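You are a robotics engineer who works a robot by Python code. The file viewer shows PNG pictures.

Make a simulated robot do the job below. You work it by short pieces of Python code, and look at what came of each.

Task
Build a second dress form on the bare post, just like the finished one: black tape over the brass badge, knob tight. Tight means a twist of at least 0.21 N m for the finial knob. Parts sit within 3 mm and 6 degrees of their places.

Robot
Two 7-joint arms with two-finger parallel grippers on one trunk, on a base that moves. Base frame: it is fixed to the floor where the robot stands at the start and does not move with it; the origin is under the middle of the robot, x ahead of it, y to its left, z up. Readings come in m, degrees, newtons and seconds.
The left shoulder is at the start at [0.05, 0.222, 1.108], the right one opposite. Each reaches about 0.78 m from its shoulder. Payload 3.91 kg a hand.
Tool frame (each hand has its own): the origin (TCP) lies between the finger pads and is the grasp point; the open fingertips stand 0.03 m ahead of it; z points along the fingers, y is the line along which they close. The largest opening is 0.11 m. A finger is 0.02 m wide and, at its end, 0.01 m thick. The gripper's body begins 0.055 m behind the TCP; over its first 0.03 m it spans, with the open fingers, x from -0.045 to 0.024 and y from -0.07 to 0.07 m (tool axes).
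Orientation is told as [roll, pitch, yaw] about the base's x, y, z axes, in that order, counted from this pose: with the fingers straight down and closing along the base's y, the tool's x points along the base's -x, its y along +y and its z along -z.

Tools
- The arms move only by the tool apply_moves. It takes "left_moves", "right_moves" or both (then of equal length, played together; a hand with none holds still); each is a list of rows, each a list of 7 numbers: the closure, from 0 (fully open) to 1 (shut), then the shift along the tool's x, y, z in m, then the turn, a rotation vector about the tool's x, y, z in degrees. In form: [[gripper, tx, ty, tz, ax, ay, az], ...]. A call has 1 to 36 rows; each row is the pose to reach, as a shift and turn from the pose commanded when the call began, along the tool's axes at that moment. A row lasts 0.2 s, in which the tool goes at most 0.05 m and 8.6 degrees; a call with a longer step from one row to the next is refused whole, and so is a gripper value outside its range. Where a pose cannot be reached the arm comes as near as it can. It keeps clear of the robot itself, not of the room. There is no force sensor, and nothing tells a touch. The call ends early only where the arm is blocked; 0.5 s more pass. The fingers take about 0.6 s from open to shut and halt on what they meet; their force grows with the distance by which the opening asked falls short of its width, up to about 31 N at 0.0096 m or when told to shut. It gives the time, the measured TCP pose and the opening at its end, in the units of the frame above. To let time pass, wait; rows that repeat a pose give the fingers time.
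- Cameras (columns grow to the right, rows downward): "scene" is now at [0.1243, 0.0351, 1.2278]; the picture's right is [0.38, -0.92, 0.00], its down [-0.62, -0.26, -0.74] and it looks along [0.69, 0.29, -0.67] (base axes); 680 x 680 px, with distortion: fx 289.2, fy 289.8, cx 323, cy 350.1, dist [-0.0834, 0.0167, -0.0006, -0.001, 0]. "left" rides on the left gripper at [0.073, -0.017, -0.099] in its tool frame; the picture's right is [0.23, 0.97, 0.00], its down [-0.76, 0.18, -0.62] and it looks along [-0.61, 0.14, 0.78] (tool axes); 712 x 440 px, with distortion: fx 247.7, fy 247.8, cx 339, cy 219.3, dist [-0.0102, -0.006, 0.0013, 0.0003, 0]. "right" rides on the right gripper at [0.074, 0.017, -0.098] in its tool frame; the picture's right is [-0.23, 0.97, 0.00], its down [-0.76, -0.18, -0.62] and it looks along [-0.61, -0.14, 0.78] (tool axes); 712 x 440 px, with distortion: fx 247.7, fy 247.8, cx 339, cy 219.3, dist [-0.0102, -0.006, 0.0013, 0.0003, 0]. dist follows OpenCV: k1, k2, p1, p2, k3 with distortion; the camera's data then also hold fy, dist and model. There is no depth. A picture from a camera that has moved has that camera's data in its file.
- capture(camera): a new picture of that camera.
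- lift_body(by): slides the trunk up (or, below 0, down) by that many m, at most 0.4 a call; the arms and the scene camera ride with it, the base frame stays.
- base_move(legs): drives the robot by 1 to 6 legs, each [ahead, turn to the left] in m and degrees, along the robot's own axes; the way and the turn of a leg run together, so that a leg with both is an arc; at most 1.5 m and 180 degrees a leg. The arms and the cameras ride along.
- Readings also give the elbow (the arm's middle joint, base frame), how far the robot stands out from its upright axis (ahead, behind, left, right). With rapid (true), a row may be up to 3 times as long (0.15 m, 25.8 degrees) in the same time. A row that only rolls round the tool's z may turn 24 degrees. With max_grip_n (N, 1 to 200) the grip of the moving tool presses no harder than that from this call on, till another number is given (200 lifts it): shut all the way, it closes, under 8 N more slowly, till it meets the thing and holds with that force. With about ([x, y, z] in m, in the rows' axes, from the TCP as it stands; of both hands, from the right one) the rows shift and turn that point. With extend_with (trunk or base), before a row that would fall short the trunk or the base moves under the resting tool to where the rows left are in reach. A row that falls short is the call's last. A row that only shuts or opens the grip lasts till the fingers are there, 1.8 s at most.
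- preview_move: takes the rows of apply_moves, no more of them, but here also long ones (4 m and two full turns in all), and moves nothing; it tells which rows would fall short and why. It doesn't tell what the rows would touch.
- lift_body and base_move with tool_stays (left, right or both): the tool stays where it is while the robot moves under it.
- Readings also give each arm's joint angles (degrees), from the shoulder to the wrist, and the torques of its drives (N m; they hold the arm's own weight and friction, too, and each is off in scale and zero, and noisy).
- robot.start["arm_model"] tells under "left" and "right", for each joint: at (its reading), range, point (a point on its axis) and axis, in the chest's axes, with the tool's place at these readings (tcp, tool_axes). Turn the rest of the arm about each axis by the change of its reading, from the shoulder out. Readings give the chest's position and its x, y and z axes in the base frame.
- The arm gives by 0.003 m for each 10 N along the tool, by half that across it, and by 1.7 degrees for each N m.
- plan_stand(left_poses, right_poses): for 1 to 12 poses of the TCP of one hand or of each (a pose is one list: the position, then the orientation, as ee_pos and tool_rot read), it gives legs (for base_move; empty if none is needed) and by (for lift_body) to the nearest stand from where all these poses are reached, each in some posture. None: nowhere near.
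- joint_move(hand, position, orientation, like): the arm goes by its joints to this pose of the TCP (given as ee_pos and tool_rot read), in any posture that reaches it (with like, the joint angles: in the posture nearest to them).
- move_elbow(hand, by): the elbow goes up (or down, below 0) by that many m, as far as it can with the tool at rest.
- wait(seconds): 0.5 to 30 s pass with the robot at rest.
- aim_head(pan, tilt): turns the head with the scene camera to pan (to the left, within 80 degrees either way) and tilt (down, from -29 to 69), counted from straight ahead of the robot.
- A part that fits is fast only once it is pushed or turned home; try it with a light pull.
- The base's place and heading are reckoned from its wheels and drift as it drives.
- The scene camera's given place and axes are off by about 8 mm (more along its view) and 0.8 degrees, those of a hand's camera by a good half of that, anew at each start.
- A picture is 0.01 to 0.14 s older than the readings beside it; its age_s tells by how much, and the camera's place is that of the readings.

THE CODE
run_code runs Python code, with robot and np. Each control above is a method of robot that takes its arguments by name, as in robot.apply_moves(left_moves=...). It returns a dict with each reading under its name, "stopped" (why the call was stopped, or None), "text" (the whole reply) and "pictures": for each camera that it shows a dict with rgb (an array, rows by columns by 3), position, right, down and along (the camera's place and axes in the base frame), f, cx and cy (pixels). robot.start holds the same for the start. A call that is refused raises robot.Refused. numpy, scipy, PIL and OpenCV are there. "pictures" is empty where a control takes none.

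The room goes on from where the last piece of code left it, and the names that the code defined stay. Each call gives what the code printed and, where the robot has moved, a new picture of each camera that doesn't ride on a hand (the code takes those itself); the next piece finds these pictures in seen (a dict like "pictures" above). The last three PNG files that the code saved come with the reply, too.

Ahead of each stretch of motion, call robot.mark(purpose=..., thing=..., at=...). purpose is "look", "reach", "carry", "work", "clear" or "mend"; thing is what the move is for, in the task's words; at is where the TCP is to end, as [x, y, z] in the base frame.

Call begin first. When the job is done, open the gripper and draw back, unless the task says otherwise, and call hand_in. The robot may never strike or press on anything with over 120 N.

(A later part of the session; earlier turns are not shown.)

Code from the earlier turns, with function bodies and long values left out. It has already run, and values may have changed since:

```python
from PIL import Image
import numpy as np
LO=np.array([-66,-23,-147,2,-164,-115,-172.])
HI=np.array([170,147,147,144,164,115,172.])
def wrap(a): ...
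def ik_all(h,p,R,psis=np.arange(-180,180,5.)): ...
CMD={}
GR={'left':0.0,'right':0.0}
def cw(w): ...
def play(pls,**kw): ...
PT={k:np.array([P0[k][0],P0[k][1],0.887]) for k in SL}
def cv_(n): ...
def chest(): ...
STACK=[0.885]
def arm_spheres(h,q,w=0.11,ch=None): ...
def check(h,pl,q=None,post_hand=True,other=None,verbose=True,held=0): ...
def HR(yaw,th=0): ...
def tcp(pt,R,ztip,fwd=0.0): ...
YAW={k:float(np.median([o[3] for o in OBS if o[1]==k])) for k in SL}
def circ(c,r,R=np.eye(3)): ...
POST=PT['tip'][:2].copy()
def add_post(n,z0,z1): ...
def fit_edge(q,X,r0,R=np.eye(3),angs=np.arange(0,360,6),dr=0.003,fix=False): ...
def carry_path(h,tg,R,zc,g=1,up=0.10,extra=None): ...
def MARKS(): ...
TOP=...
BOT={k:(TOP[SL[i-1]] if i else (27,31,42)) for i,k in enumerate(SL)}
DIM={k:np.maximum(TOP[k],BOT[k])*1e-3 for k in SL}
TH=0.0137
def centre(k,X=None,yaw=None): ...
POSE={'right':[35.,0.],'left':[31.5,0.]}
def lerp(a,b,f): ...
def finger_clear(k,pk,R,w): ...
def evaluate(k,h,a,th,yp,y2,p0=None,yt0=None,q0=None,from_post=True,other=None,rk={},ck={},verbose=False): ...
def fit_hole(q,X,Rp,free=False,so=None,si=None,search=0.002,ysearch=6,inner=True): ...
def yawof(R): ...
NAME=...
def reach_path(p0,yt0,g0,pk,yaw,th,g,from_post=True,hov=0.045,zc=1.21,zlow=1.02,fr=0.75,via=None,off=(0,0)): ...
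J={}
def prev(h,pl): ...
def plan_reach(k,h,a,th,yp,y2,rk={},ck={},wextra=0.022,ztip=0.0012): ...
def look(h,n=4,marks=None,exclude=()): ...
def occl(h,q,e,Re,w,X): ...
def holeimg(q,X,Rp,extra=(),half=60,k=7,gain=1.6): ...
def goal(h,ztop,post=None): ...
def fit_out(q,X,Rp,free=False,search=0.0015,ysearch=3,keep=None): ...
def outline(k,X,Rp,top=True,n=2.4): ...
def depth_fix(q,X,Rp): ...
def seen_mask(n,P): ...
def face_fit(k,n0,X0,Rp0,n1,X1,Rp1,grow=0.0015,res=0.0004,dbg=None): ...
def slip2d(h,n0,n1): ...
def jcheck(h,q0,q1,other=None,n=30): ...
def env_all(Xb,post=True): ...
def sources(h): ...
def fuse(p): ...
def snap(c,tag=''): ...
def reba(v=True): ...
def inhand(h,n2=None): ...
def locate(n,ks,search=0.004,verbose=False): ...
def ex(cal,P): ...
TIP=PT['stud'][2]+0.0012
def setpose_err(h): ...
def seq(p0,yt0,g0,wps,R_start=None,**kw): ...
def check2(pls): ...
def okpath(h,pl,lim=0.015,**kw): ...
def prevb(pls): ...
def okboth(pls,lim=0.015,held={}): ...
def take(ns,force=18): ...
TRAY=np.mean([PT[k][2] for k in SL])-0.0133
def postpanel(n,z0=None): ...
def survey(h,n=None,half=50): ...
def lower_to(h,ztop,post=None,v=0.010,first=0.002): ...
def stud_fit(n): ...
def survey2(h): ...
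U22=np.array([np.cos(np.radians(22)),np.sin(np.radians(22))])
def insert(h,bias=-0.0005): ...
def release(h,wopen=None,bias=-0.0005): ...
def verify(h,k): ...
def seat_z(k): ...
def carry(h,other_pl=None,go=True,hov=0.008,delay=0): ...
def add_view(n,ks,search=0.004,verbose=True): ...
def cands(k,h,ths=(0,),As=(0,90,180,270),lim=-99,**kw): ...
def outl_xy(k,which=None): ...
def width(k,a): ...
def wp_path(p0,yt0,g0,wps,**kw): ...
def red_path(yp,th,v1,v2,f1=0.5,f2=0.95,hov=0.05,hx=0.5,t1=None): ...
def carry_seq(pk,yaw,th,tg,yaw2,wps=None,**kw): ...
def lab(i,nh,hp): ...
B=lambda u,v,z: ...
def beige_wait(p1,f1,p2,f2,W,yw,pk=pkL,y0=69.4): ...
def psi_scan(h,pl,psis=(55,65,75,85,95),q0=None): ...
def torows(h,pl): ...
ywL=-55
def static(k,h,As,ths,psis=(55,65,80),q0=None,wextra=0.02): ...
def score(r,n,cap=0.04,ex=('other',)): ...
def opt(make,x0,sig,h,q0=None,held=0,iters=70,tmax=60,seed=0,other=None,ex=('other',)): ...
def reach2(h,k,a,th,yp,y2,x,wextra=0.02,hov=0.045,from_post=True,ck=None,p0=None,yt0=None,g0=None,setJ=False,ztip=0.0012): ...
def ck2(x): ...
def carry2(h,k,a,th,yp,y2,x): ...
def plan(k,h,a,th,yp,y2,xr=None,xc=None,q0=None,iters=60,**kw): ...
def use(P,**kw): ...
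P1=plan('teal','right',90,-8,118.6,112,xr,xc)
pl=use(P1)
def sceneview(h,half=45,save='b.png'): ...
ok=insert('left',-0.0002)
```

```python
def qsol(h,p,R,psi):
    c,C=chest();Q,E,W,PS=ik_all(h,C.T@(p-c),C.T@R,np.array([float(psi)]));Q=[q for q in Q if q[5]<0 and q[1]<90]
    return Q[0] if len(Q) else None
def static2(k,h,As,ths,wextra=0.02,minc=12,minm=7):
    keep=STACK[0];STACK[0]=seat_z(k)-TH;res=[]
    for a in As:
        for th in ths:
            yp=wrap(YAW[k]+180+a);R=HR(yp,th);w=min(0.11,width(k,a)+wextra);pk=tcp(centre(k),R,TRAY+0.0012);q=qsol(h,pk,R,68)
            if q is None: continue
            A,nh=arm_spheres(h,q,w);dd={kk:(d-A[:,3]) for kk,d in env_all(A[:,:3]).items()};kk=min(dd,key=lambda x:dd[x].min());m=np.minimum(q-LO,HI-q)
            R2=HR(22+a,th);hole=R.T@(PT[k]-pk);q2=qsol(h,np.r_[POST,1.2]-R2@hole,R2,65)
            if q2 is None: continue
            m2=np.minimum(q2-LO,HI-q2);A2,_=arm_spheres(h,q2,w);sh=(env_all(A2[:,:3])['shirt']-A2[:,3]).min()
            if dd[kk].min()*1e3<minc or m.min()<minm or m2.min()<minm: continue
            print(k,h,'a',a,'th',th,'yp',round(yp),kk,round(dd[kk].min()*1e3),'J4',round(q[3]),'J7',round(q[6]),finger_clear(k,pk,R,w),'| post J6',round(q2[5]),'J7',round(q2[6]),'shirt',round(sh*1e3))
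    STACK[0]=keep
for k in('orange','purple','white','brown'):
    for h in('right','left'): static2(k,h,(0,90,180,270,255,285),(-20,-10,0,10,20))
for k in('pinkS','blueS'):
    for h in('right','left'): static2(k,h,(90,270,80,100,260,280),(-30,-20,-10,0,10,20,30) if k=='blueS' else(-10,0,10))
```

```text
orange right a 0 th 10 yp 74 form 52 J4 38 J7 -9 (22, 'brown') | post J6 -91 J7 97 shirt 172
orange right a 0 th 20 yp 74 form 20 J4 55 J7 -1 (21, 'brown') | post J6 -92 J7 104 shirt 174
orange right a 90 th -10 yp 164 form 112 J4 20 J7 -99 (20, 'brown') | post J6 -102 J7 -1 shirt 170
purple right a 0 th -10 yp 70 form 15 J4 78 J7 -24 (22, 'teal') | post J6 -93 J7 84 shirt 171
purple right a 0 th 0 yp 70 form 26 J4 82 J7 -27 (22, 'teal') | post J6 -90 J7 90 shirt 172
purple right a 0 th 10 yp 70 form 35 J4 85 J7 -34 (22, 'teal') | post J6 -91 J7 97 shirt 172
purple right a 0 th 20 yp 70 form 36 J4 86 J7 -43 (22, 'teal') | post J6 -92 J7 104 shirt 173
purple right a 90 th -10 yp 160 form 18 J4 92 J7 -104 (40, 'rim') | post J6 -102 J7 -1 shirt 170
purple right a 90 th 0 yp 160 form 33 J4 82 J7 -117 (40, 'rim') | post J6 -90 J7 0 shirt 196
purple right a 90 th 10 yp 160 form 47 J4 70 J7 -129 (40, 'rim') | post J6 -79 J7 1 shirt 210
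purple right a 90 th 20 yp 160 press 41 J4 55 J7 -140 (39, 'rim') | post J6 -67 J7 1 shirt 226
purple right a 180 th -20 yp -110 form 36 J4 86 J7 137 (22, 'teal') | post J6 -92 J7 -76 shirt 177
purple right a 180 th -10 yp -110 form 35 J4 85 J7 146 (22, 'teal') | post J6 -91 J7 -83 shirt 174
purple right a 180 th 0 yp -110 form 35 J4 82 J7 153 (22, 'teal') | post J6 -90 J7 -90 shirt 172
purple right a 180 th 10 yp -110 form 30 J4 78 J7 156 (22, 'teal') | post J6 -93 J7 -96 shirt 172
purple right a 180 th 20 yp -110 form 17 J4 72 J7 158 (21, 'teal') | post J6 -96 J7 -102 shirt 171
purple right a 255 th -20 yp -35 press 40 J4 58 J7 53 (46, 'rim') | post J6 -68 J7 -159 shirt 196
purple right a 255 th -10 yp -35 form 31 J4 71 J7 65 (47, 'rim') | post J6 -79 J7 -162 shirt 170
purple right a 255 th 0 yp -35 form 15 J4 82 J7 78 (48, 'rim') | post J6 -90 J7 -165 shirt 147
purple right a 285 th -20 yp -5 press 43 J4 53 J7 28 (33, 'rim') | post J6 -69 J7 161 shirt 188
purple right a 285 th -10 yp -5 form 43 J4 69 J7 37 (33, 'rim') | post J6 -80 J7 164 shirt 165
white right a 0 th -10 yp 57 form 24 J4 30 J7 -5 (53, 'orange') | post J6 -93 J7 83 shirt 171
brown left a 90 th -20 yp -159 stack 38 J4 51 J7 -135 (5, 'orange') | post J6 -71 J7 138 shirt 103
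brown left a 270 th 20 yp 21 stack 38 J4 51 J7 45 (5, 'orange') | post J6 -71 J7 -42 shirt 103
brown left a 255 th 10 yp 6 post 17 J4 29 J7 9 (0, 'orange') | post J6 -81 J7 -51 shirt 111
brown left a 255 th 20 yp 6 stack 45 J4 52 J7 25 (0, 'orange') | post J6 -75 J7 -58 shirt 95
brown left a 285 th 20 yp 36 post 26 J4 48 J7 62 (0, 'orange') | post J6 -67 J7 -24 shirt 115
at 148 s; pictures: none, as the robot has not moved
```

```python
def qsols(h,p,R,psis):
    c,C=chest();Q,E,W,PS=ik_all(h,C.T@(p-c),C.T@R,np.array(psis,float));return [(q,ps) for q,ps in zip(Q,PS) if q[5]<0 and q[1]<90]
def static2(k,h,As,ths,wextra=0.02,minc=12,minm=7):
    keep=STACK[0];STACK[0]=seat_z(k)-TH
    for a in As:
        for th in ths:
            yp=wrap(YAW[k]+180+a);R=HR(yp,th);w=min(0.11,width(k,a)+wextra);pk=tcp(centre(k),R,TRAY+0.0012);o=[]
            for q,ps in qsols(h,pk,R,(55,68,80,95)):
                A,nh=arm_spheres(h,q,w);dd={kk:(d-A[:,3]) for kk,d in env_all(A[:,:3]).items()};kk=min(dd,key=lambda x:dd[x].min());m=np.minimum(q-LO,HI-q)
                if dd[kk].min()*1e3>=minc and m.min()>=minm: o.append((int(ps),kk,round(dd[kk].min()*1e3),q))
            R2=HR(22+a,th);hole=R.T@(PT[k]-pk);o2=[q for q,ps in qsols(h,np.r_[POST,1.2]-R2@hole,R2,(55,65,75)) if np.minimum(q-LO,HI-q).min()>=minm]
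            if o and o2: print(k,h,'a',a,'th',th,'yp',round(yp),[x[:3] for x in o],'J4',round(o[0][3][3]),'J7',round(o[0][3][6]),finger_clear(k,pk,R,w),'| post J6',round(o2[0][5]),'J7',round(o2[0][6]))
    STACK[0]=keep
static2('orange','right',(0,90,270,340,20,290,310),(0,10,20))
static2('white','right',(0,90,180,270,250,290,340,20),(-15,-8,0,8,15))
static2('brown','right',(0,90,180,270,250,290,70,110),(-20,-10,0,10,20))
static2('pinkS','right',(90,270,80,100,260,280),(-20,-10,0,10,20))
for h in('right','left'): static2('blueS',h,(90,270,80,100,260,280),(-30,-20,20,30,40),minc=5)
static2('yelS','right',(0,90,180),(-10,0,10))
```

```text
orange right a 0 th 10 yp 74 [(55, 'form', 60), (68, 'form', 52), (80, 'form', 49), (95, 'form', 41)] J4 38 J7 -11 (22, 'brown') | post J6 -84 J7 94
orange right a 0 th 20 yp 74 [(55, 'form', 32), (68, 'form', 20), (80, 'form', 16)] J4 55 J7 -4 (21, 'brown') | post J6 -85 J7 102
orange right a 340 th 10 yp 54 [(55, 'form', 62), (68, 'form', 52), (80, 'form', 49), (95, 'form', 41)] J4 41 J7 14 (6, 'brown') | post J6 -88 J7 113
orange right a 340 th 20 yp 54 [(55, 'form', 38), (68, 'form', 23), (80, 'form', 19), (95, 'form', 12)] J4 58 J7 29 (5, 'brown') | post J6 -92 J7 119
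orange right a 20 th 10 yp 94 [(55, 'form', 66), (68, 'form', 60), (80, 'form', 57), (95, 'form', 50)] J4 32 J7 -37 (42, 'brown') | post J6 -80 J7 74
orange right a 20 th 20 yp 94 [(55, 'form', 32), (68, 'form', 23), (80, 'form', 20)] J4 46 J7 -38 (42, 'brown') | post J6 -78 J7 83
orange right a 290 th 10 yp 4 [(55, 'form', 90), (68, 'form', 83), (80, 'form', 78), (95, 'form', 71)] J4 33 J7 66 (8, 'brown') | post J6 -96 J7 158
orange right a 290 th 20 yp 4 [(55, 'form', 78), (68, 'form', 65), (80, 'form', 60), (95, 'form', 49)] J4 47 J7 84 (7, 'brown') | post J6 -106 J7 158
orange right a 310 th 10 yp 24 [(55, 'form', 75), (68, 'form', 65), (80, 'form', 62), (95, 'form', 53)] J4 39 J7 47 (4, 'brown') | post J6 -93 J7 140
orange right a 310 th 20 yp 24 [(55, 'form', 57), (68, 'form', 41), (80, 'form', 36), (95, 'form', 26)] J4 55 J7 67 (4, 'brown') | post J6 -101 J7 142
white right a 0 th -8 yp 57 [(55, 'form', 18), (68, 'form', 13)] J4 36 J7 -3 (53, 'orange') | post J6 -88 J7 80
white right a 90 th -15 yp 147 [(55, 'form', 16)] J4 60 J7 -68 (61, 'orange') | post J6 -103 J7 -6
white right a 340 th -8 yp 37 [(55, 'form', 16)] J4 35 J7 14 (38, 'orange') | post J6 -84 J7 100
white right a 20 th -15 yp 77 [(55, 'form', 61), (68, 'form', 57), (80, 'form', 53), (95, 'form', 51)] J4 18 J7 -28 (74, 'orange') | post J6 -96 J7 57
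white right a 20 th -8 yp 77 [(55, 'form', 18)] J4 40 J7 -20 (75, 'orange') | post J6 -91 J7 61
brown right a 290 th 20 yp 41 [(55, 'stack', 75), (68, 'stack', 75), (80, 'stack', 75), (95, 'stack', 75)] J4 38 J7 42 (-1, 'orange') | post J6 -106 J7 157
brown right a 110 th -20 yp -139 [(55, 'stack', 90), (68, 'stack', 91), (80, 'stack', 90), (95, 'form', 87)] J4 38 J7 -138 (-1, 'orange') | post J6 -106 J7 -23
pinkS right a 90 th -10 yp -179 [(80, 'form', 65), (95, 'form', 65)] J4 134 J7 -103 (24, 'yelS') | post J6 -97 J7 -6
pinkS right a 90 th 0 yp -179 [(80, 'form', 53), (95, 'form', 53)] J4 127 J7 -111 (24, 'yelS') | post J6 -85 J7 -5
pinkS right a 90 th 10 yp -179 [(80, 'form', 40), (95, 'form', 40)] J4 119 J7 -119 (24, 'yelS') | post J6 -74 J7 -5
pinkS right a 90 th 20 yp -179 [(68, 'form', 28), (80, 'form', 28), (95, 'form', 28)] J4 110 J7 -127 (23, 'yelS') | post J6 -61 J7 -6
pinkS right a 80 th -10 yp 171 [(80, 'form', 56), (95, 'form', 56)] J4 134 J7 -92 (25, 'yelS') | post J6 -98 J7 3
pinkS right a 80 th 0 yp 171 [(80, 'form', 47), (95, 'form', 47)] J4 127 J7 -101 (26, 'yelS') | post J6 -85 J7 5
pinkS right a 80 th 10 yp 171 [(80, 'form', 38), (95, 'form', 38)] J4 119 J7 -111 (25, 'yelS') | post J6 -73 J7 7
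pinkS right a 80 th 20 yp 171 [(68, 'form', 32), (80, 'form', 32), (95, 'form', 32)] J4 110 J7 -120 (24, 'yelS') | post J6 -61 J7 8
pinkS right a 100 th -10 yp -169 [(80, 'form', 70), (95, 'form', 70)] J4 133 J7 -115 (23, 'yelS') | post J6 -97 J7 -15
pinkS right a 100 th 0 yp -169 [(80, 'form', 62), (95, 'form', 62)] J4 127 J7 -121 (23, 'yelS') | post J6 -85 J7 -15
pinkS right a 100 th 10 yp -169 [(80, 'form', 46), (95, 'form', 46)] J4 119 J7 -127 (23, 'yelS') | post J6 -74 J7 -16
pinkS right a 100 th 20 yp -169 [(68, 'form', 29), (80, 'form', 29), (95, 'form', 29)] J4 110 J7 -133 (23, 'yelS') | post J6 -63 J7 -19
pinkS right a 260 th -20 yp -9 [(68, 'form', 30), (80, 'form', 30), (95, 'form', 30)] J4 110 J7 60 (24, 'yelS') | post J6 -74 J7 -164
pinkS right a 280 th -20 yp 11 [(68, 'form', 12)] J4 110 J7 47 (23, 'yelS') | post J6 -63 J7 161
pinkS right a 280 th -10 yp 11 [(80, 'form', 27), (95, 'form', 27)] J4 119 J7 53 (23, 'yelS') | post J6 -74 J7 164
blueS left a 90 th 30 yp -92 [(55, 'post', 7), (68, 'post', 7), (80, 'post', 7), (95, 'stack', 7)] J4 64 J7 -101 (9, 'base') | post J6 -108 J7 158
blueS left a 270 th -30 yp 88 [(55, 'post', 7), (68, 'post', 7), (80, 'post', 7), (95, 'post', 7)] J4 64 J7 79 (9, 'base') | post J6 -108 J7 -22
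blueS left a 270 th -20 yp 88 [(55, 'post', 7), (68, 'post', 7), (80, 'post', 7), (95, 'post', 7)] J4 71 J7 92 (10, 'base') | post J6 -99 J7 -25
blueS left a 80 th 20 yp -102 [(55, 'stack', 6), (68, 'stack', 6), (80, 'stack', 6), (95, 'stack', 6)] J4 66 J7 -99 (9, 'base') | post J6 -97 J7 147
blueS left a 80 th 30 yp -102 [(55, 'stack', 10), (68, 'stack', 10), (80, 'post', 10), (95, 'post', 10)] J4 58 J7 -111 (9, 'base') | post J6 -105 J7 151
blueS left a 260 th -30 yp 78 [(55, 'stack', 10), (68, 'post', 10), (80, 'stack', 10), (95, 'post', 10)] J4 58 J7 69 (9, 'base') | post J6 -105 J7 -29
blueS left a 260 th -20 yp 78 [(55, 'post', 9), (68, 'post', 9), (80, 'post', 9), (95, 'post', 9)] J4 66 J7 81 (9, 'base') | post J6 -97 J7 -33
yelS right a 0 th -10 yp 70 [(80, 'press', 76), (95, 'press', 76)] J4 117 J7 -14 (33, 'pinkS') | post J6 -89 J7 78
yelS right a 0 th 0 yp 70 [(95, 'press', 68)] J4 118 J7 -26 (34, 'pinkS') | post J6 -85 J7 85
yelS right a 0 th 10 yp 70 [(95, 'press', 62)] J4 118 J7 -34 (33, 'pinkS') | post J6 -84 J7 93
yelS right a 90 th -10 yp 160 [(95, 'press', 99)] J4 126 J7 -110 (25, 'pinkS') | post J6 -97 J7 -6
yelS right a 90 th 0 yp 160 [(95, 'press', 75)] J4 118 J7 -116 (26, 'pinkS') | post J6 -85 J7 -5
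yelS right a 90 th 10 yp 160 [(95, 'press', 54)] J4 110 J7 -121 (25, 'pinkS') | post J6 -73 J7 -5
yelS right a 180 th -10 yp -110 [(95, 'press', 61)] J4 118 J7 146 (33, 'pinkS') | post J6 -84 J7 -87
yelS right a 180 th 0 yp -110 [(95, 'press', 63)] J4 118 J7 154 (34, 'pinkS') | post J6 -85 J7 -95
yelS right a 180 th 10 yp -110 [(95, 'form', 56)] J4 117 J7 161 (33, 'pinkS') | post J6 -89 J7 -102
at 148 s; pictures: none, as the robot has not moved
```

```python
nr=look('right');Image.fromarray(cv_(nr)['rgb']).resize((1068,660)).save('a.png')
robot.mark(purpose="reach",thing='teal slice',at=J['right']['pk'].tolist())
print(take({'right':nr}))
```

```text
R183 1 marks, rms px 0.0 shift mm [-0.2  0.2  0. ]
teal [-0.  -0.1  0. ] dyaw -1.0 fit 0.14
right 4 rows; end q [  82.   49. -114.   42.   99.  -66.  -92.] psi 63 jm [81. 72. 31. 40. 65. 46. 80.] {'press/hand': (24, 0)}
right t 149.4 p [ 0.9258 -0.092   0.9033] rpy [0.0, 10.0, 117.9] w 0.0748 err mm [-0.5 -0.8  0.4] deg [-0.03 -0.14  0.08] 
   q [82.0, 48.2, -114.7, 41.0, 99.7, -65.4, -92.3] tq [12.77, 1.59, 3.04, -2.3, -0.09, 0.05, -0.18] elb [0.6572, -0.1414, 1.1993] chest [0.2113, 0.0922, 1.2382] stop None
R184 1 marks, rms px 0.01 shift mm [-0.5 -0.3 -0. ]
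teal before grip: centre in tool [-0.  -0.9 19.4] tip over tray 1.2 fit 0.14
right t 150.6 p [ 0.9259 -0.0916  0.9035] rpy [0.0, 10.0, 117.9] w 0.0559 err mm [-0.4 -0.4  0.6] deg [-0.03 -0.14  0.08] 
   q [82.0, 48.2, -114.7, 41.0, 99.7, -65.4, -92.3] tq [12.06, 2.15, 2.54, -1.73, -0.12, -0.05, -0.13] elb [0.656, -0.1414, 1.2023] chest [0.2113, 0.0922, 1.2382] stop None
R185 no marks
hole fit 0.16 face fit [-0.1  -0.17 -0.58 -0.39 -0.49 -0.05] 0.91
in hand: hole [ 0.0001 -0.0057  0.0201] moved [ 0.1 -0.8  0.6] turned [-0.4 -0.5  0.1] width 0.0559 expected 0.054
True
at 151 s; pictures: scene, a.png, c.png
```

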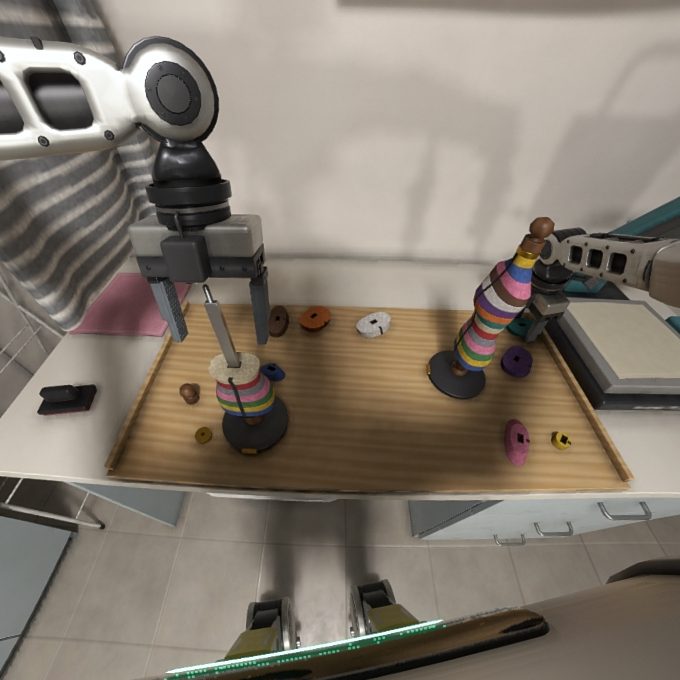

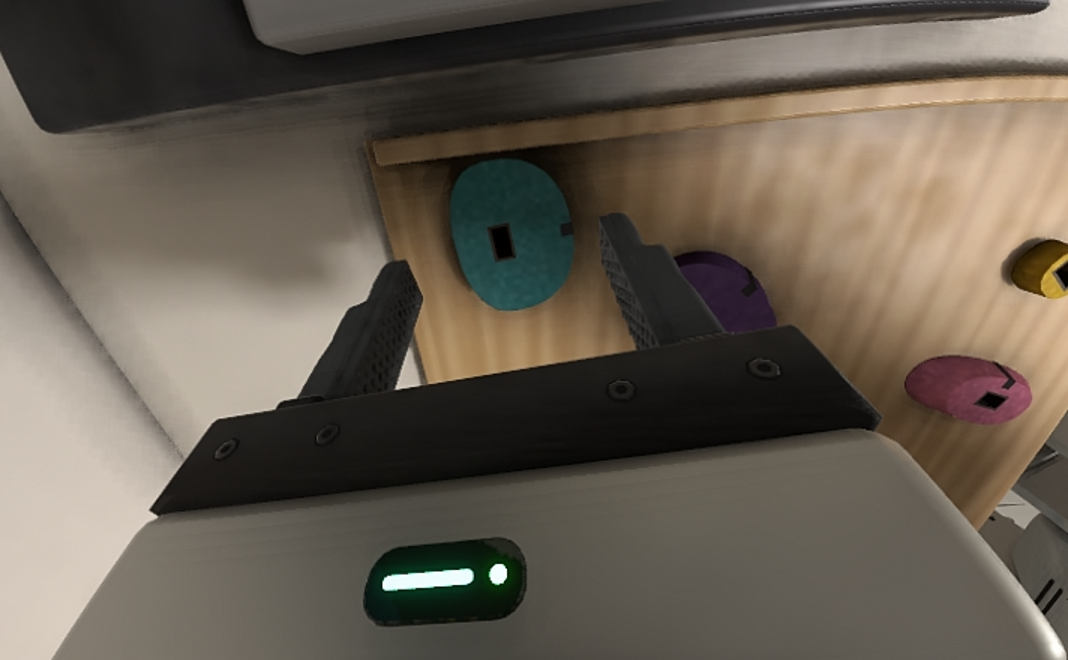

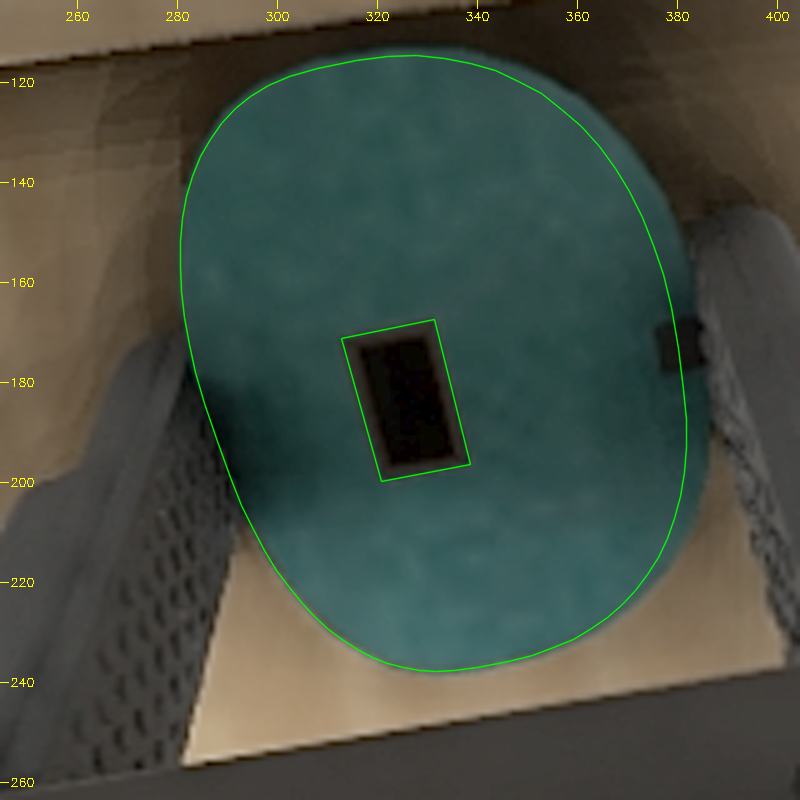

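```python
TOP['teal']=(34,23,36.5);BOT['orange']=(34,23,36.5);DIM['teal'][0]=0.034
def post_spheres(h,poses):
    S=[]
    for y2,th in poses:
        R2=HR(y2,th)
        for z in(1.228,1.17,1.122):
            for q,ps in qsols(h,np.r_[POST-0.02*R2[:2,2],z],R2,(62,75)): S.append(arm_spheres(h,q,0.1)[0])
    return np.vstack(S)
RS=post_spheres('right',[(112,-10),(22,10),(22,-12),(112,5)])
def retreat(h,W,yw,tw,g=None):
    p0=CMD[h][0];y0,t0=POSE[h];g=GR[h] if g is None else g
    return wp_path(p0,(y0,t0),GR[h],[((*p0[:2],max(1.225,p0[2])),y0,t0,GR[h]),(W,yw,tw,g)],blend=0.04)
for W in[(0.505,0.32,1.225),(0.49,0.33,1.225),(0.47,0.34,1.22),(0.46,0.36,1.2)]:
  for yw,tw in[(-55,13),(-20,16),(21,20)]:
    pl=retreat('left',B(*W),yw,tw,cw(0.07));r=check('left',pl,verbose=False)
    if r is None: print(W,yw,None);continue
    A,nh=arm_spheres('left',r[0],0.07);v=(np.linalg.norm(A[:,None,:3]-RS[None,:,:3],axis=2)-A[:,3:4]-RS[:,3]).min()
    print(W,yw,tw,len(pl),'other',round(v*1e3),r[0].round(),r[2].round(),score(r,0)[1])
```

```text
(0.505, 0.32, 1.225) -55 13 17 other 72 [ 146.   69. -117.  119.  126.  -93.  -37.] [24. 49. 30. 25. 31. 14. 53.] {'shirt/hand': (40, 10), 'post/hand': (30, 6)}
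(0.505, 0.32, 1.225) -20 16 22 other 46 [ 151.   73. -119.  125.  121.  -89.    0.] [19. 49. 27. 19. 29. 14. 53.] {'shirt/hand': (51, 11), 'post/hand': (30, 7)}
(0.505, 0.32, 1.225) 21 20 27 other 30 [ 151.   72. -115.  132.  110.  -90.   48.] [18. 49. 25. 12. 28. 14. 53.] {'post/hand': (31, 7)}
(0.49, 0.33, 1.225) -55 13 17 other 84 [ 145.   73. -114.  121.  126.  -96.  -36.] [25. 49. 33. 23. 31. 14. 53.] {'shirt/hand': (43, 10), 'post/hand': (30, 5)}
(0.49, 0.33, 1.225) -20 16 22 other 63 [ 150.   77. -116.  127.  120.  -93.   -0.] [20. 49. 29. 17. 30. 14. 53.] {'shirt/hand': (51, 11), 'post/hand': (30, 6)}
(0.49, 0.33, 1.225) 21 20 27 other 42 [ 151.   76. -114.  134.  111.  -93.   47.] [17. 49. 26. 10. 28. 14. 53.] {'shirt/hand': (60, 11), 'post/hand': (30, 7)}
(0.47, 0.34, 1.22) -55 13 17 other 98 [ 148.   78. -116.  124.  126.  -99.  -37.] [22. 49. 31. 20. 31. 14. 53.] {'shirt/hand': (45, 9), 'post/hand': (29, 5)}
(0.47, 0.34, 1.22) -20 16 22 other 84 [ 152.   83. -116.  129.  120.  -96.   -0.] [18. 49. 31. 15. 30. 14. 53.] {'shirt/hand': (53, 10), 'post/hand': (29, 7)}
(0.47, 0.34, 1.22) 21 20 27 other 58 [ 150.   82. -109.  137.  111.  -97.   46.] [16. 49. 29.  7. 29. 14. 53.] {'post/hand': (29, 8)}
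(0.46, 0.36, 1.2) -55 13 17 other 118 [ 145.   84. -114.  125.  122. -102.  -40.] [25. 49. 33. 19. 32. 13. 53.] {'shirt/hand': (41, 9), 'post/hand': (24, 5)}
(0.46, 0.36, 1.2) -20 16 22 other 102 [ 168.   89. -133.  131.  116.  -99.   -4.] [ 2. 49. 14. 13. 31. 14. 53.] {'shirt/hand': (49, 10), 'post/hand': (24, 7)}
(0.46, 0.36, 1.2) 21 20 27 other 76 [ 152.   90. -114.  139.  107.  -99.   42.] [11. 49. 26.  5. 30. 14. 53.] {'shirt/hand': (57, 11), 'post/hand': (25, 8)}
at 151 s; pictures: none, as the robot has not moved
```

```python
plL=retreat('left',B(0.505,0.32,1.225),-48,15,cw(0.07))
ok=carry('right',{'left':plL},delay=0);print(ok)
if ok:
    POSE['left']=[-48,15];survey('right')
```

```text
right 26 rows; end q [ 129.   -9. -106.   74.  132.  -93.   -6.] psi 49 jm [39. 14. 31. 24. 31. 15. 76.] {'form/hand': (39, 9), 'form/arm': (54, 4), 'press/hand': (24, 0), 'post/hand': (45, 19), 'form/held': (44, 9), 'press/held': (47, 0), 'other': (-41, 20)}
left 18 rows; end q [ 145.   71. -116.  120.  126.  -92.  -30.] psi 91 jm [25. 49. 31. 24. 31. 14. 53.] {'shirt/hand': (41, 10), 'shirt/arm': (66, 0), 'post/hand': (30, 6)}
between arms mm 65
preview: every row is in reach
right t 155.9 p [0.4819 0.3526 1.2068] rpy [-0.7, 10.4, 112.2] w 0.0559 err mm [ 1.3 -1.5 -0.3] deg [ 0.07 -0.18  0.3 ] 
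   q [124.8, -7.7, -100.7, 74.2, 126.1, -96.5, -3.5] tq [11.2, 4.82, 4.39, -3.51, -0.07, -0.14, -0.14] elb [0.5449, 0.1031, 1.4003] chest [0.2102, 0.0919, 1.2368] stop None
left t 155.9 p [0.3565 0.4789 1.2246] rpy [0.1, -15.2, -47.9] w 0.0702 err mm [-0.3 -0.8 -0.4] deg [-0.08 -0.21  0.13] 
   q [134.4, 72.2, -103.5, 119.9, 123.9, -94.7, -27.6] tq [5.76, -4.85, 5.3, -1.68, 0.17, 0.34, 0.05] elb [0.06, 0.5858, 1.3093] chest [0.2102, 0.0919, 1.2368] stop None
True
R186 2 marks, rms px 0.03 shift mm [-0.4  0.  -0. ]
slip px [0 0] 0.62
hole [0.488  0.3518 1.1871] post-hole mm [-0.66  1.03] yaw err 0.3 tilt [-0.1 -0.1]
S187 7 marks, rms px 0.06 shift mm [ 0.5  0.3 -0.6]
post edges [np.float64(0.0008), array([ 0.9949, -0.1005]), np.float64(0.0141), np.float64(0.0127)]
at 156 s; pictures: scene, a.png
```

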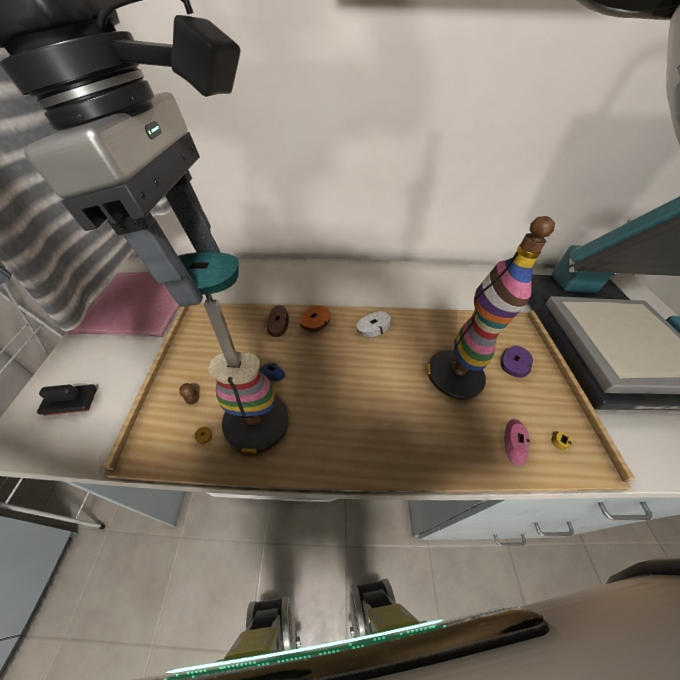

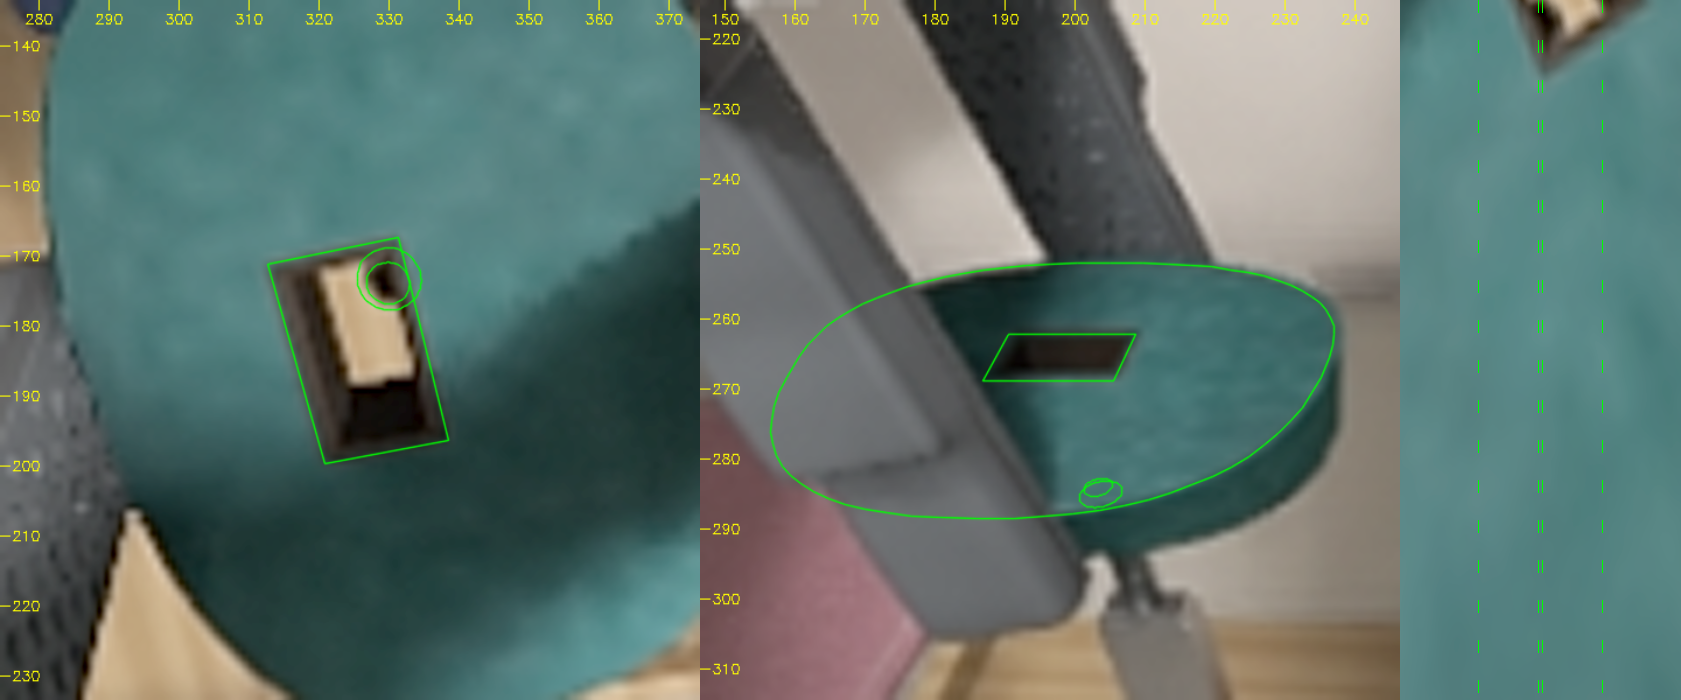

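```python
lower_to('right',1.1605,POST-0.0007*U22);n=survey2('right')
```

```text
correction mm [ -1.2   0.9 -26.6] deg [-0.1  0.1 -0.3]
right t 157.2 p [0.4816 0.3546 1.1796] rpy [-0.7, 10.3, 111.6] w 0.0559 err mm [ 2.3 -0.4 -1. ] deg [ 0.29 -0.27 -0.02] 
   q [122.2, -8.0, -102.0, 76.4, 124.2, -93.6, -1.4] tq [11.2, 5.04, 4.43, -3.37, -0.06, -0.12, -0.23] elb [0.5505, 0.1113, 1.3898] chest [0.2102, 0.0918, 1.2368] stop None
R188 2 marks, rms px 0.02 shift mm [-0.7 -0.1 -0.1]
slip px [0 0] 0.93 hole [0.4867 0.3532 1.1601] stud-model mm [-0.3 -0.4] 0.9 stud-hole (along,across) [ 0.05 -0.8 ] yaw err -0.3 tilt [-0.1 -0.1]
at 157 s; pictures: scene, a.png
```

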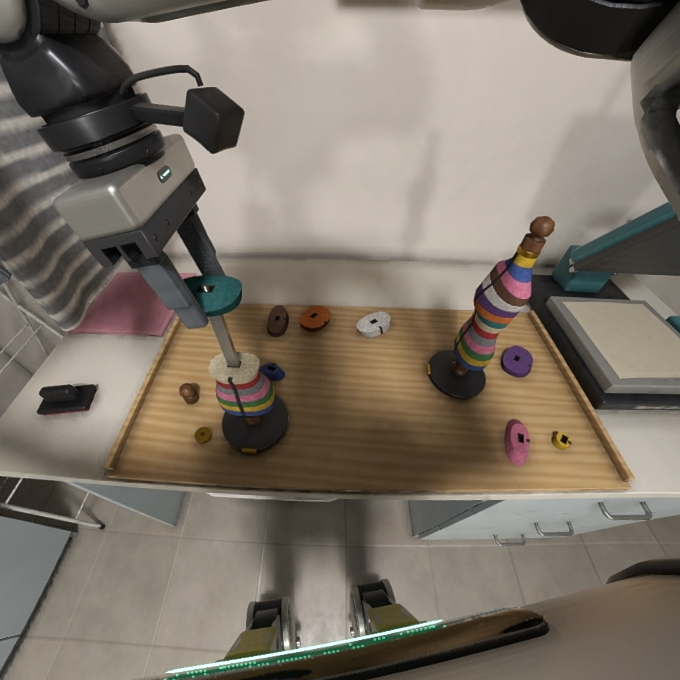

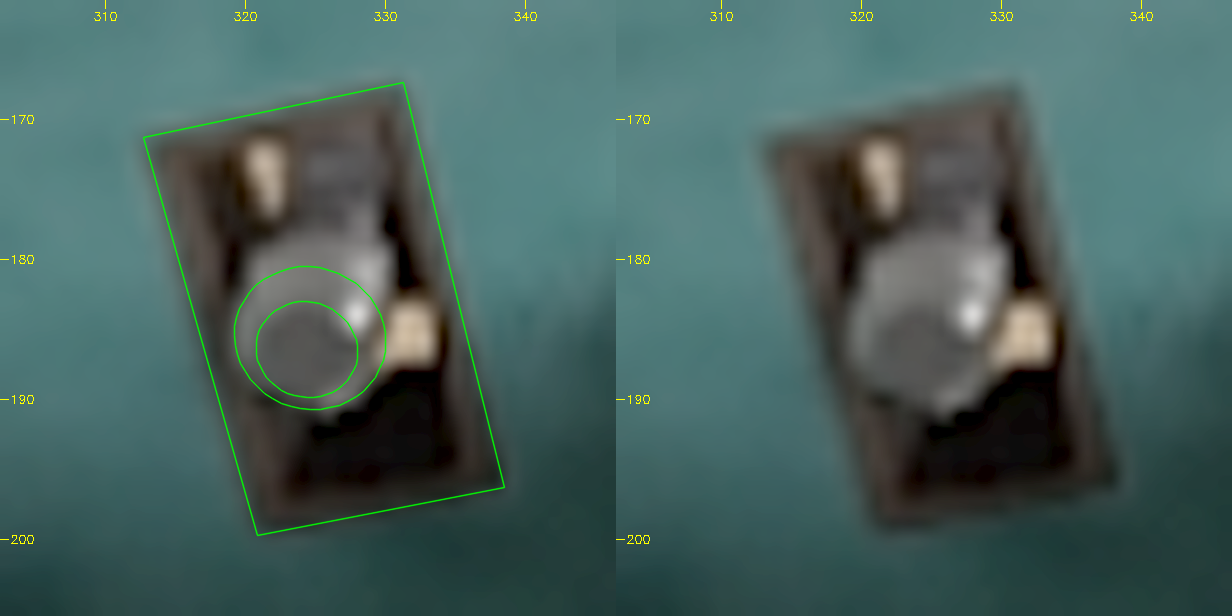

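```python
ok=insert('right',-0.0003);print(ok)
if ok: release('right')
```

```text
correction mm [ 0.1 -0.8  0. ]
right t 158.5 p [0.4801 0.3533 1.1597] rpy [-0.2, 10.4, 112.4] w 0.0559 err mm [ 0.7 -0.9  0.2] deg [0.11 0.03 0.39] 
   q [121.1, -7.9, -104.1, 78.3, 124.0, -90.7, -1.5] tq [10.66, 4.57, 4.31, -2.74, 0.08, -0.28, -0.15] elb [0.5535, 0.1112, 1.3859] chest [0.2103, 0.092, 1.2372] stop None
R189 2 marks, rms px 0.02 shift mm [-0.3  0.3 -0. ]
on post: top z 1.1401 slip px [0 0] corr 0.87
True
right t 159.6 p [0.4808 0.3547 1.1232] rpy [-0.3, 10.5, 112.3] w 0.0559 err mm [1.9 0.7 0.3] deg [ 0.06 -0.09  0.31] 
   q [117.5, -8.4, -106.2, 80.5, 120.8, -87.0, 0.5] tq [10.86, 3.74, 4.98, -2.21, 0.49, -0.14, -0.17] elb [0.5615, 0.1155, 1.3661] chest [0.2105, 0.0919, 1.2372] stop None
right t 160.4 p [0.4792 0.3533 1.1223] rpy [-0.3, 10.5, 112.3] w 0.0771 err mm [ 0.3 -0.7 -0.6] deg [ 0.06 -0.09  0.31] 
   q [117.5, -8.4, -106.2, 80.7, 120.8, -86.9, 0.6] tq [11.13, 4.52, 4.65, -3.34, 0.01, -0.23, -0.21] elb [0.5615, 0.1155, 1.3661] chest [0.2102, 0.0918, 1.2372] stop None
R190 3 marks, rms px 0.04 shift mm [-0.4  0.1  0. ]
S191 7 marks, rms px 0.07 shift mm [ 0.4  0.3 -0.6]
seat: off mm [ 0.5 -0.1 -2.2] tilt/yaw [-1.2 -1.8 -1.7] corr 0.44 top z 1.0479
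at 160 s; pictures: scene, b.png, a.png
```

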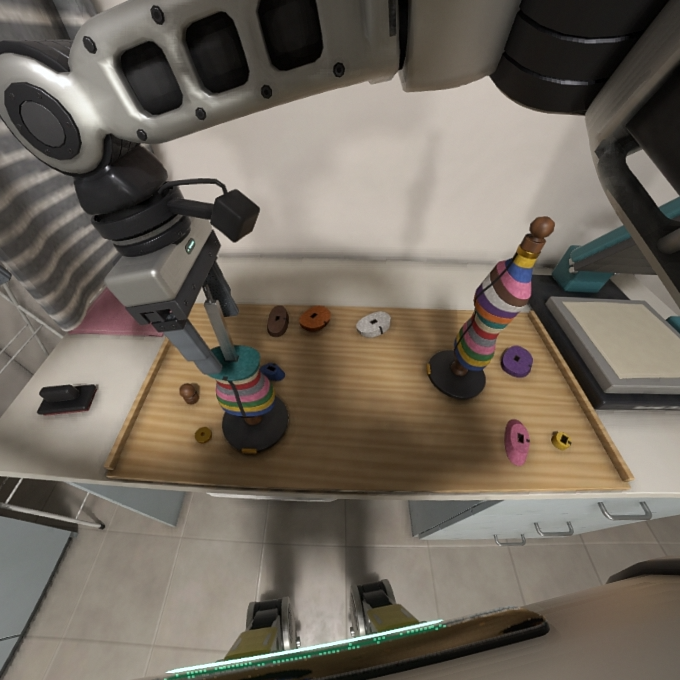

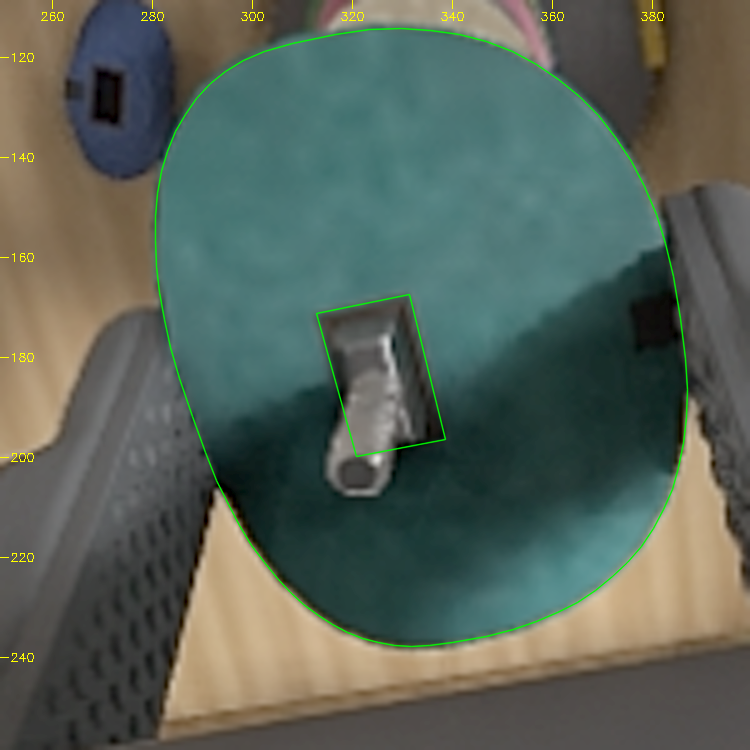

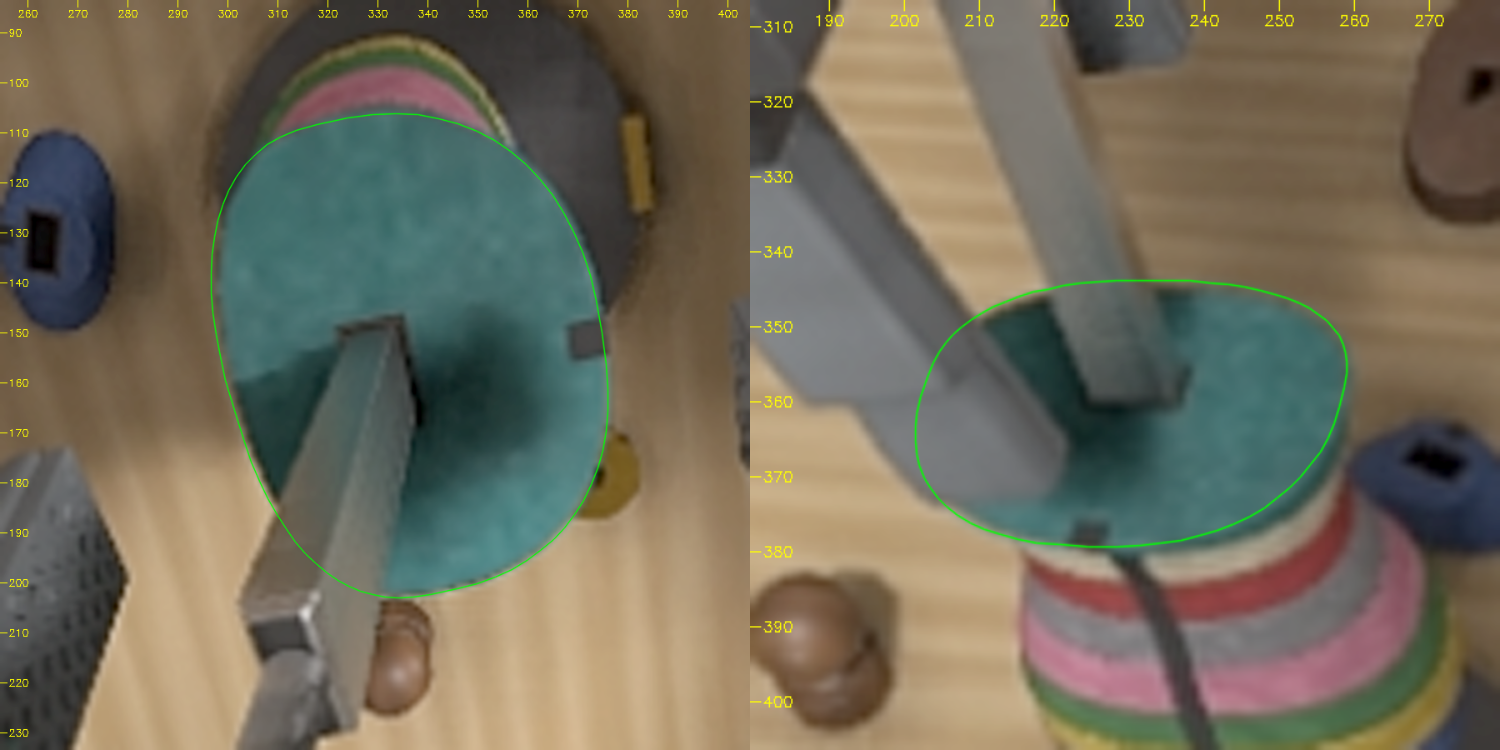

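```python
def go_reach(P,other=None,**kw):
    h=P['h'];pl=use(P,**kw);pls={h:pl,**(other or {})};psi_scan(h,pl)
    if not okboth(pls,0.015): print('NOT RUN');return None
    robot.mark(purpose="reach",thing=NAME[P['k']],at=J[h]['pk'].tolist());r=play(pls);POSE[h]=[P['yp'],P['th']]
    n=look(h);Image.fromarray(cv_(n)['rgb']).resize((1068,660)).save('a.png');return n
P=plan('orange','right',0,10,wrap(YAW['orange']+180),22)
if P and all(v>0.018 for v in[0.02]): print(P['qpick'].round())
```

```text
score 20.0 rows 20 x [0.646, 0.225, 1.157, 0.759, 0.344, 1.017, 0.535, 1.378] {'form/arm': (45, 14), 'stack/hand': (58, 0), 'post/hand': (41, 4)} jm [ 45.  15.  31.  36.  38.  18. 162.] q [  83.    2. -116.   38.  108.  -59.  -10.]
score 21.0 rows 21 x [0.759, 0.359, 1.03, 0.637, 0.356, 1.22, 0.05, 0.6] {'form/arm': (47, 1), 'post/hand': (46, 11), 'stack/hand': (44, 20)} jm [35. 19. 32. 38. 38. 32. 74.] q [ 127.   -4. -111.   96.  117.  -69.   98.]
[  83.    2. -116.   38.  108.  -59.  -10.]
at 160 s; pictures: none, as the robot has not moved
```

```python
nr=go_reach(P)
if nr: print(take({'right':nr}))
```

```text
arm clearance by elbow angle {55: (60, 15, 'form'), 65: (48, 14, 'form'), 75: (38, 13, 'form'), 85: (27, 13, 'form'), 95: (17, 12, 'form')} tracked psi [57, 59, 65, 68, 67, 67]
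right 17 rows; end q [  88.    5. -115.   44.  108.  -62.   -6.] psi 67 jm [ 45.  15.  32.  42.  38.  18. 166.] {'form/arm': (45, 14), 'stack/hand': (58, 0), 'other': (67, 1), 'post/hand': (41, 4)}
preview: every row is in reach
right t 164.0 p [0.7593 0.3557 0.9466] rpy [0.0, -10.0, 73.7] w 0.0995 err mm [ 1.6  0.6 -1.7] deg [ 0.   -0.   -0.14] 
   q [89.0, 4.6, -116.9, 43.5, 110.8, -61.0, -7.0] tq [16.54, 1.41, 3.62, -2.03, -0.08, 0.2, -0.13] elb [0.6271, 0.0793, 1.2244] chest [0.2105, 0.0919, 1.2365] stop None
R192 2 marks, rms px 0.04 shift mm [-0.5 -0.2 -0.7]
orange [0.  0.1 0. ] dyaw -0.5 fit 0.15
right 4 rows; end q [  84.    3. -118.   39.  110.  -58.   -9.] psi 65 jm [ 81.  26.  29.  37.  54.  54. 163.] {'form/arm': (48, 0)}
right t 165.2 p [0.7577 0.3549 0.9073] rpy [0.0, -10.0, 73.8] w 0.0995 err mm [0.8 0.7 2.5] deg [ 0.02 -0.03  0.31] 
   q [83.7, 3.0, -116.5, 39.1, 109.0, -58.5, -8.8] tq [15.68, 0.33, 3.32, -2.26, -0.07, 0.2, -0.22] elb [0.6189, 0.0842, 1.1949] chest [0.2105, 0.092, 1.2365] stop None
R193 1 marks, rms px 0.02 shift mm [-1.1 -1.  -0.3]
orange before grip: centre in tool [-1.6 -0.7 23.9] tip over tray 5.3 fit 0.12
right t 166.3 p [0.7578 0.3544 0.9071] rpy [0.1, -10.0, 73.4] w 0.0763 err mm [0.9 0.2 2.3] deg [ 0.05  0.06 -0.07] 
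   q [83.7, 3.1, -116.4, 39.3, 108.8, -58.4, -8.3] tq [15.78, 0.19, 3.26, -2.39, 0.0, 0.1, -0.19] elb [0.6185, 0.0846, 1.1939] chest [0.2105, 0.092, 1.2365] stop None
R194 no marks
hole fit 0.13 face fit [ 0.32 -0.06  0.38 -0.05  0.   -0.06] 0.95
in hand: hole [-0.0074 -0.0002  0.0245] moved [-0.3  0.6 -0.3] turned [-0.1  0.   0.5] width 0.0763 expected 0.079
True
at 166 s; pictures: scene, a.png, c.png
```

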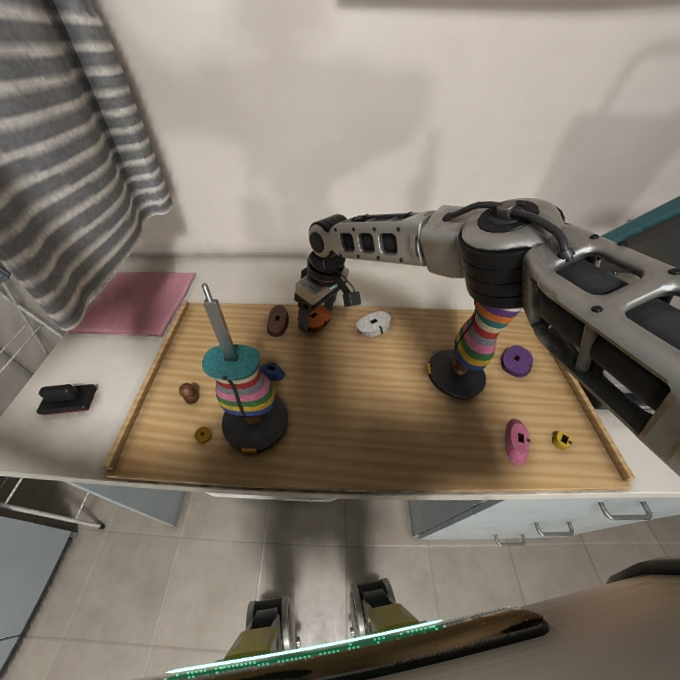

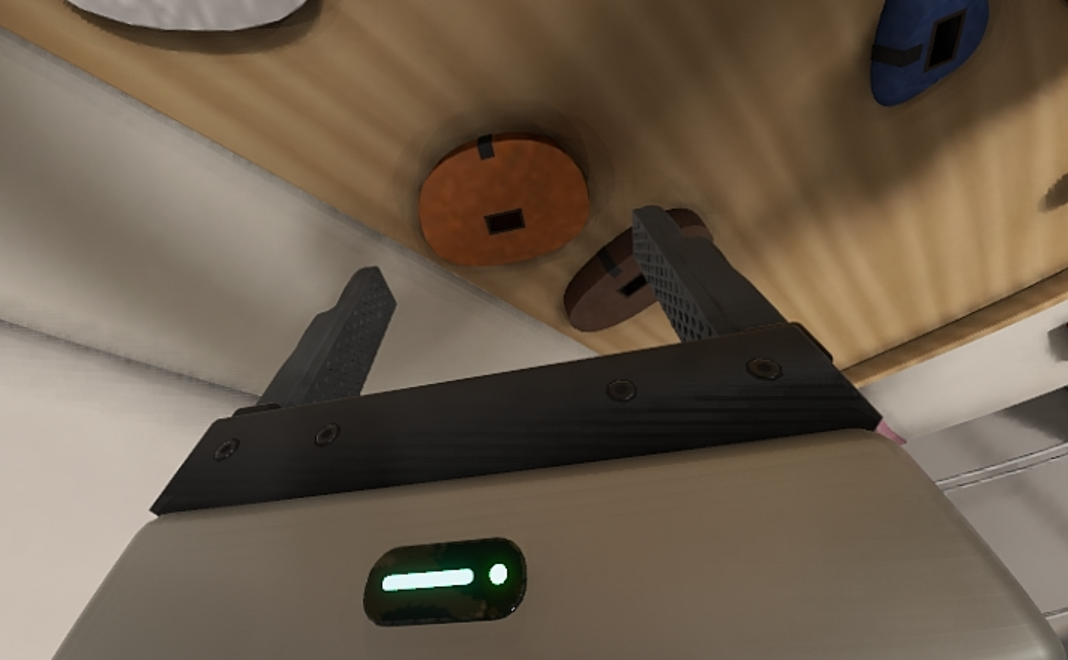

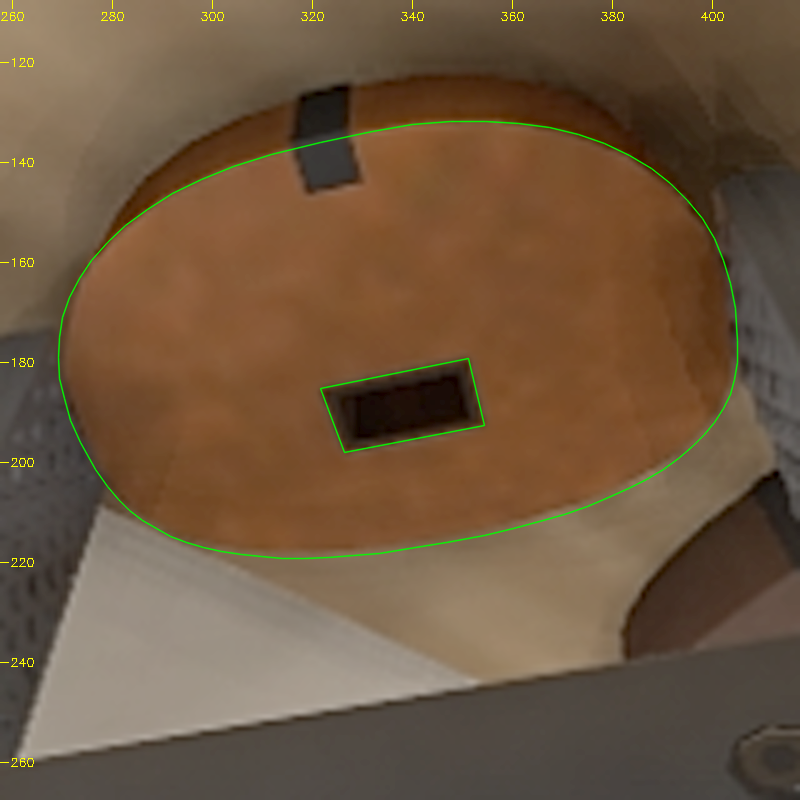

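```python
ok=carry('right');print(ok)
if ok: survey('right')
```

```text
right 17 rows; end q [ 136.   -2. -106.   89.  127.  -78.   91.] psi 45 jm [33. 21. 31. 39. 36. 33. 81.] {'form/arm': (46, 1), 'post/hand': (45, 11), 'other': (70, 14)}
preview: every row is in reach
right t 169.9 p [0.4772 0.3494 1.2104] rpy [-0.3, -10.1, 21.7] w 0.0763 err mm [0.6 0.6 0.1] deg [-0.15 -0.15 -0.23] 
   q [136.7, -2.8, -107.7, 89.1, 128.3, -76.7, 90.2] tq [9.53, 5.14, 3.68, -4.58, -0.2, 0.01, -0.23] elb [0.5272, 0.0661, 1.4486] chest [0.2098, 0.0912, 1.2375] stop None
True
R195 2 marks, rms px 0.05 shift mm [-0.   0.2 -0. ]
slip px [0 0] 0.72
hole [0.4879 0.3528 1.1876] post-hole mm [-0.55  0.1 ] yaw err -0.2 tilt [-0.2  0.1]
S196 6 marks, rms px 0.07 shift mm [ 0.3  0.3 -0.5]
post edges [np.float64(0.0001), array([ 0.1885, -0.9821]), np.float64(0.0143), np.float64(0.0147)]
at 170 s; pictures: scene, a.png
```

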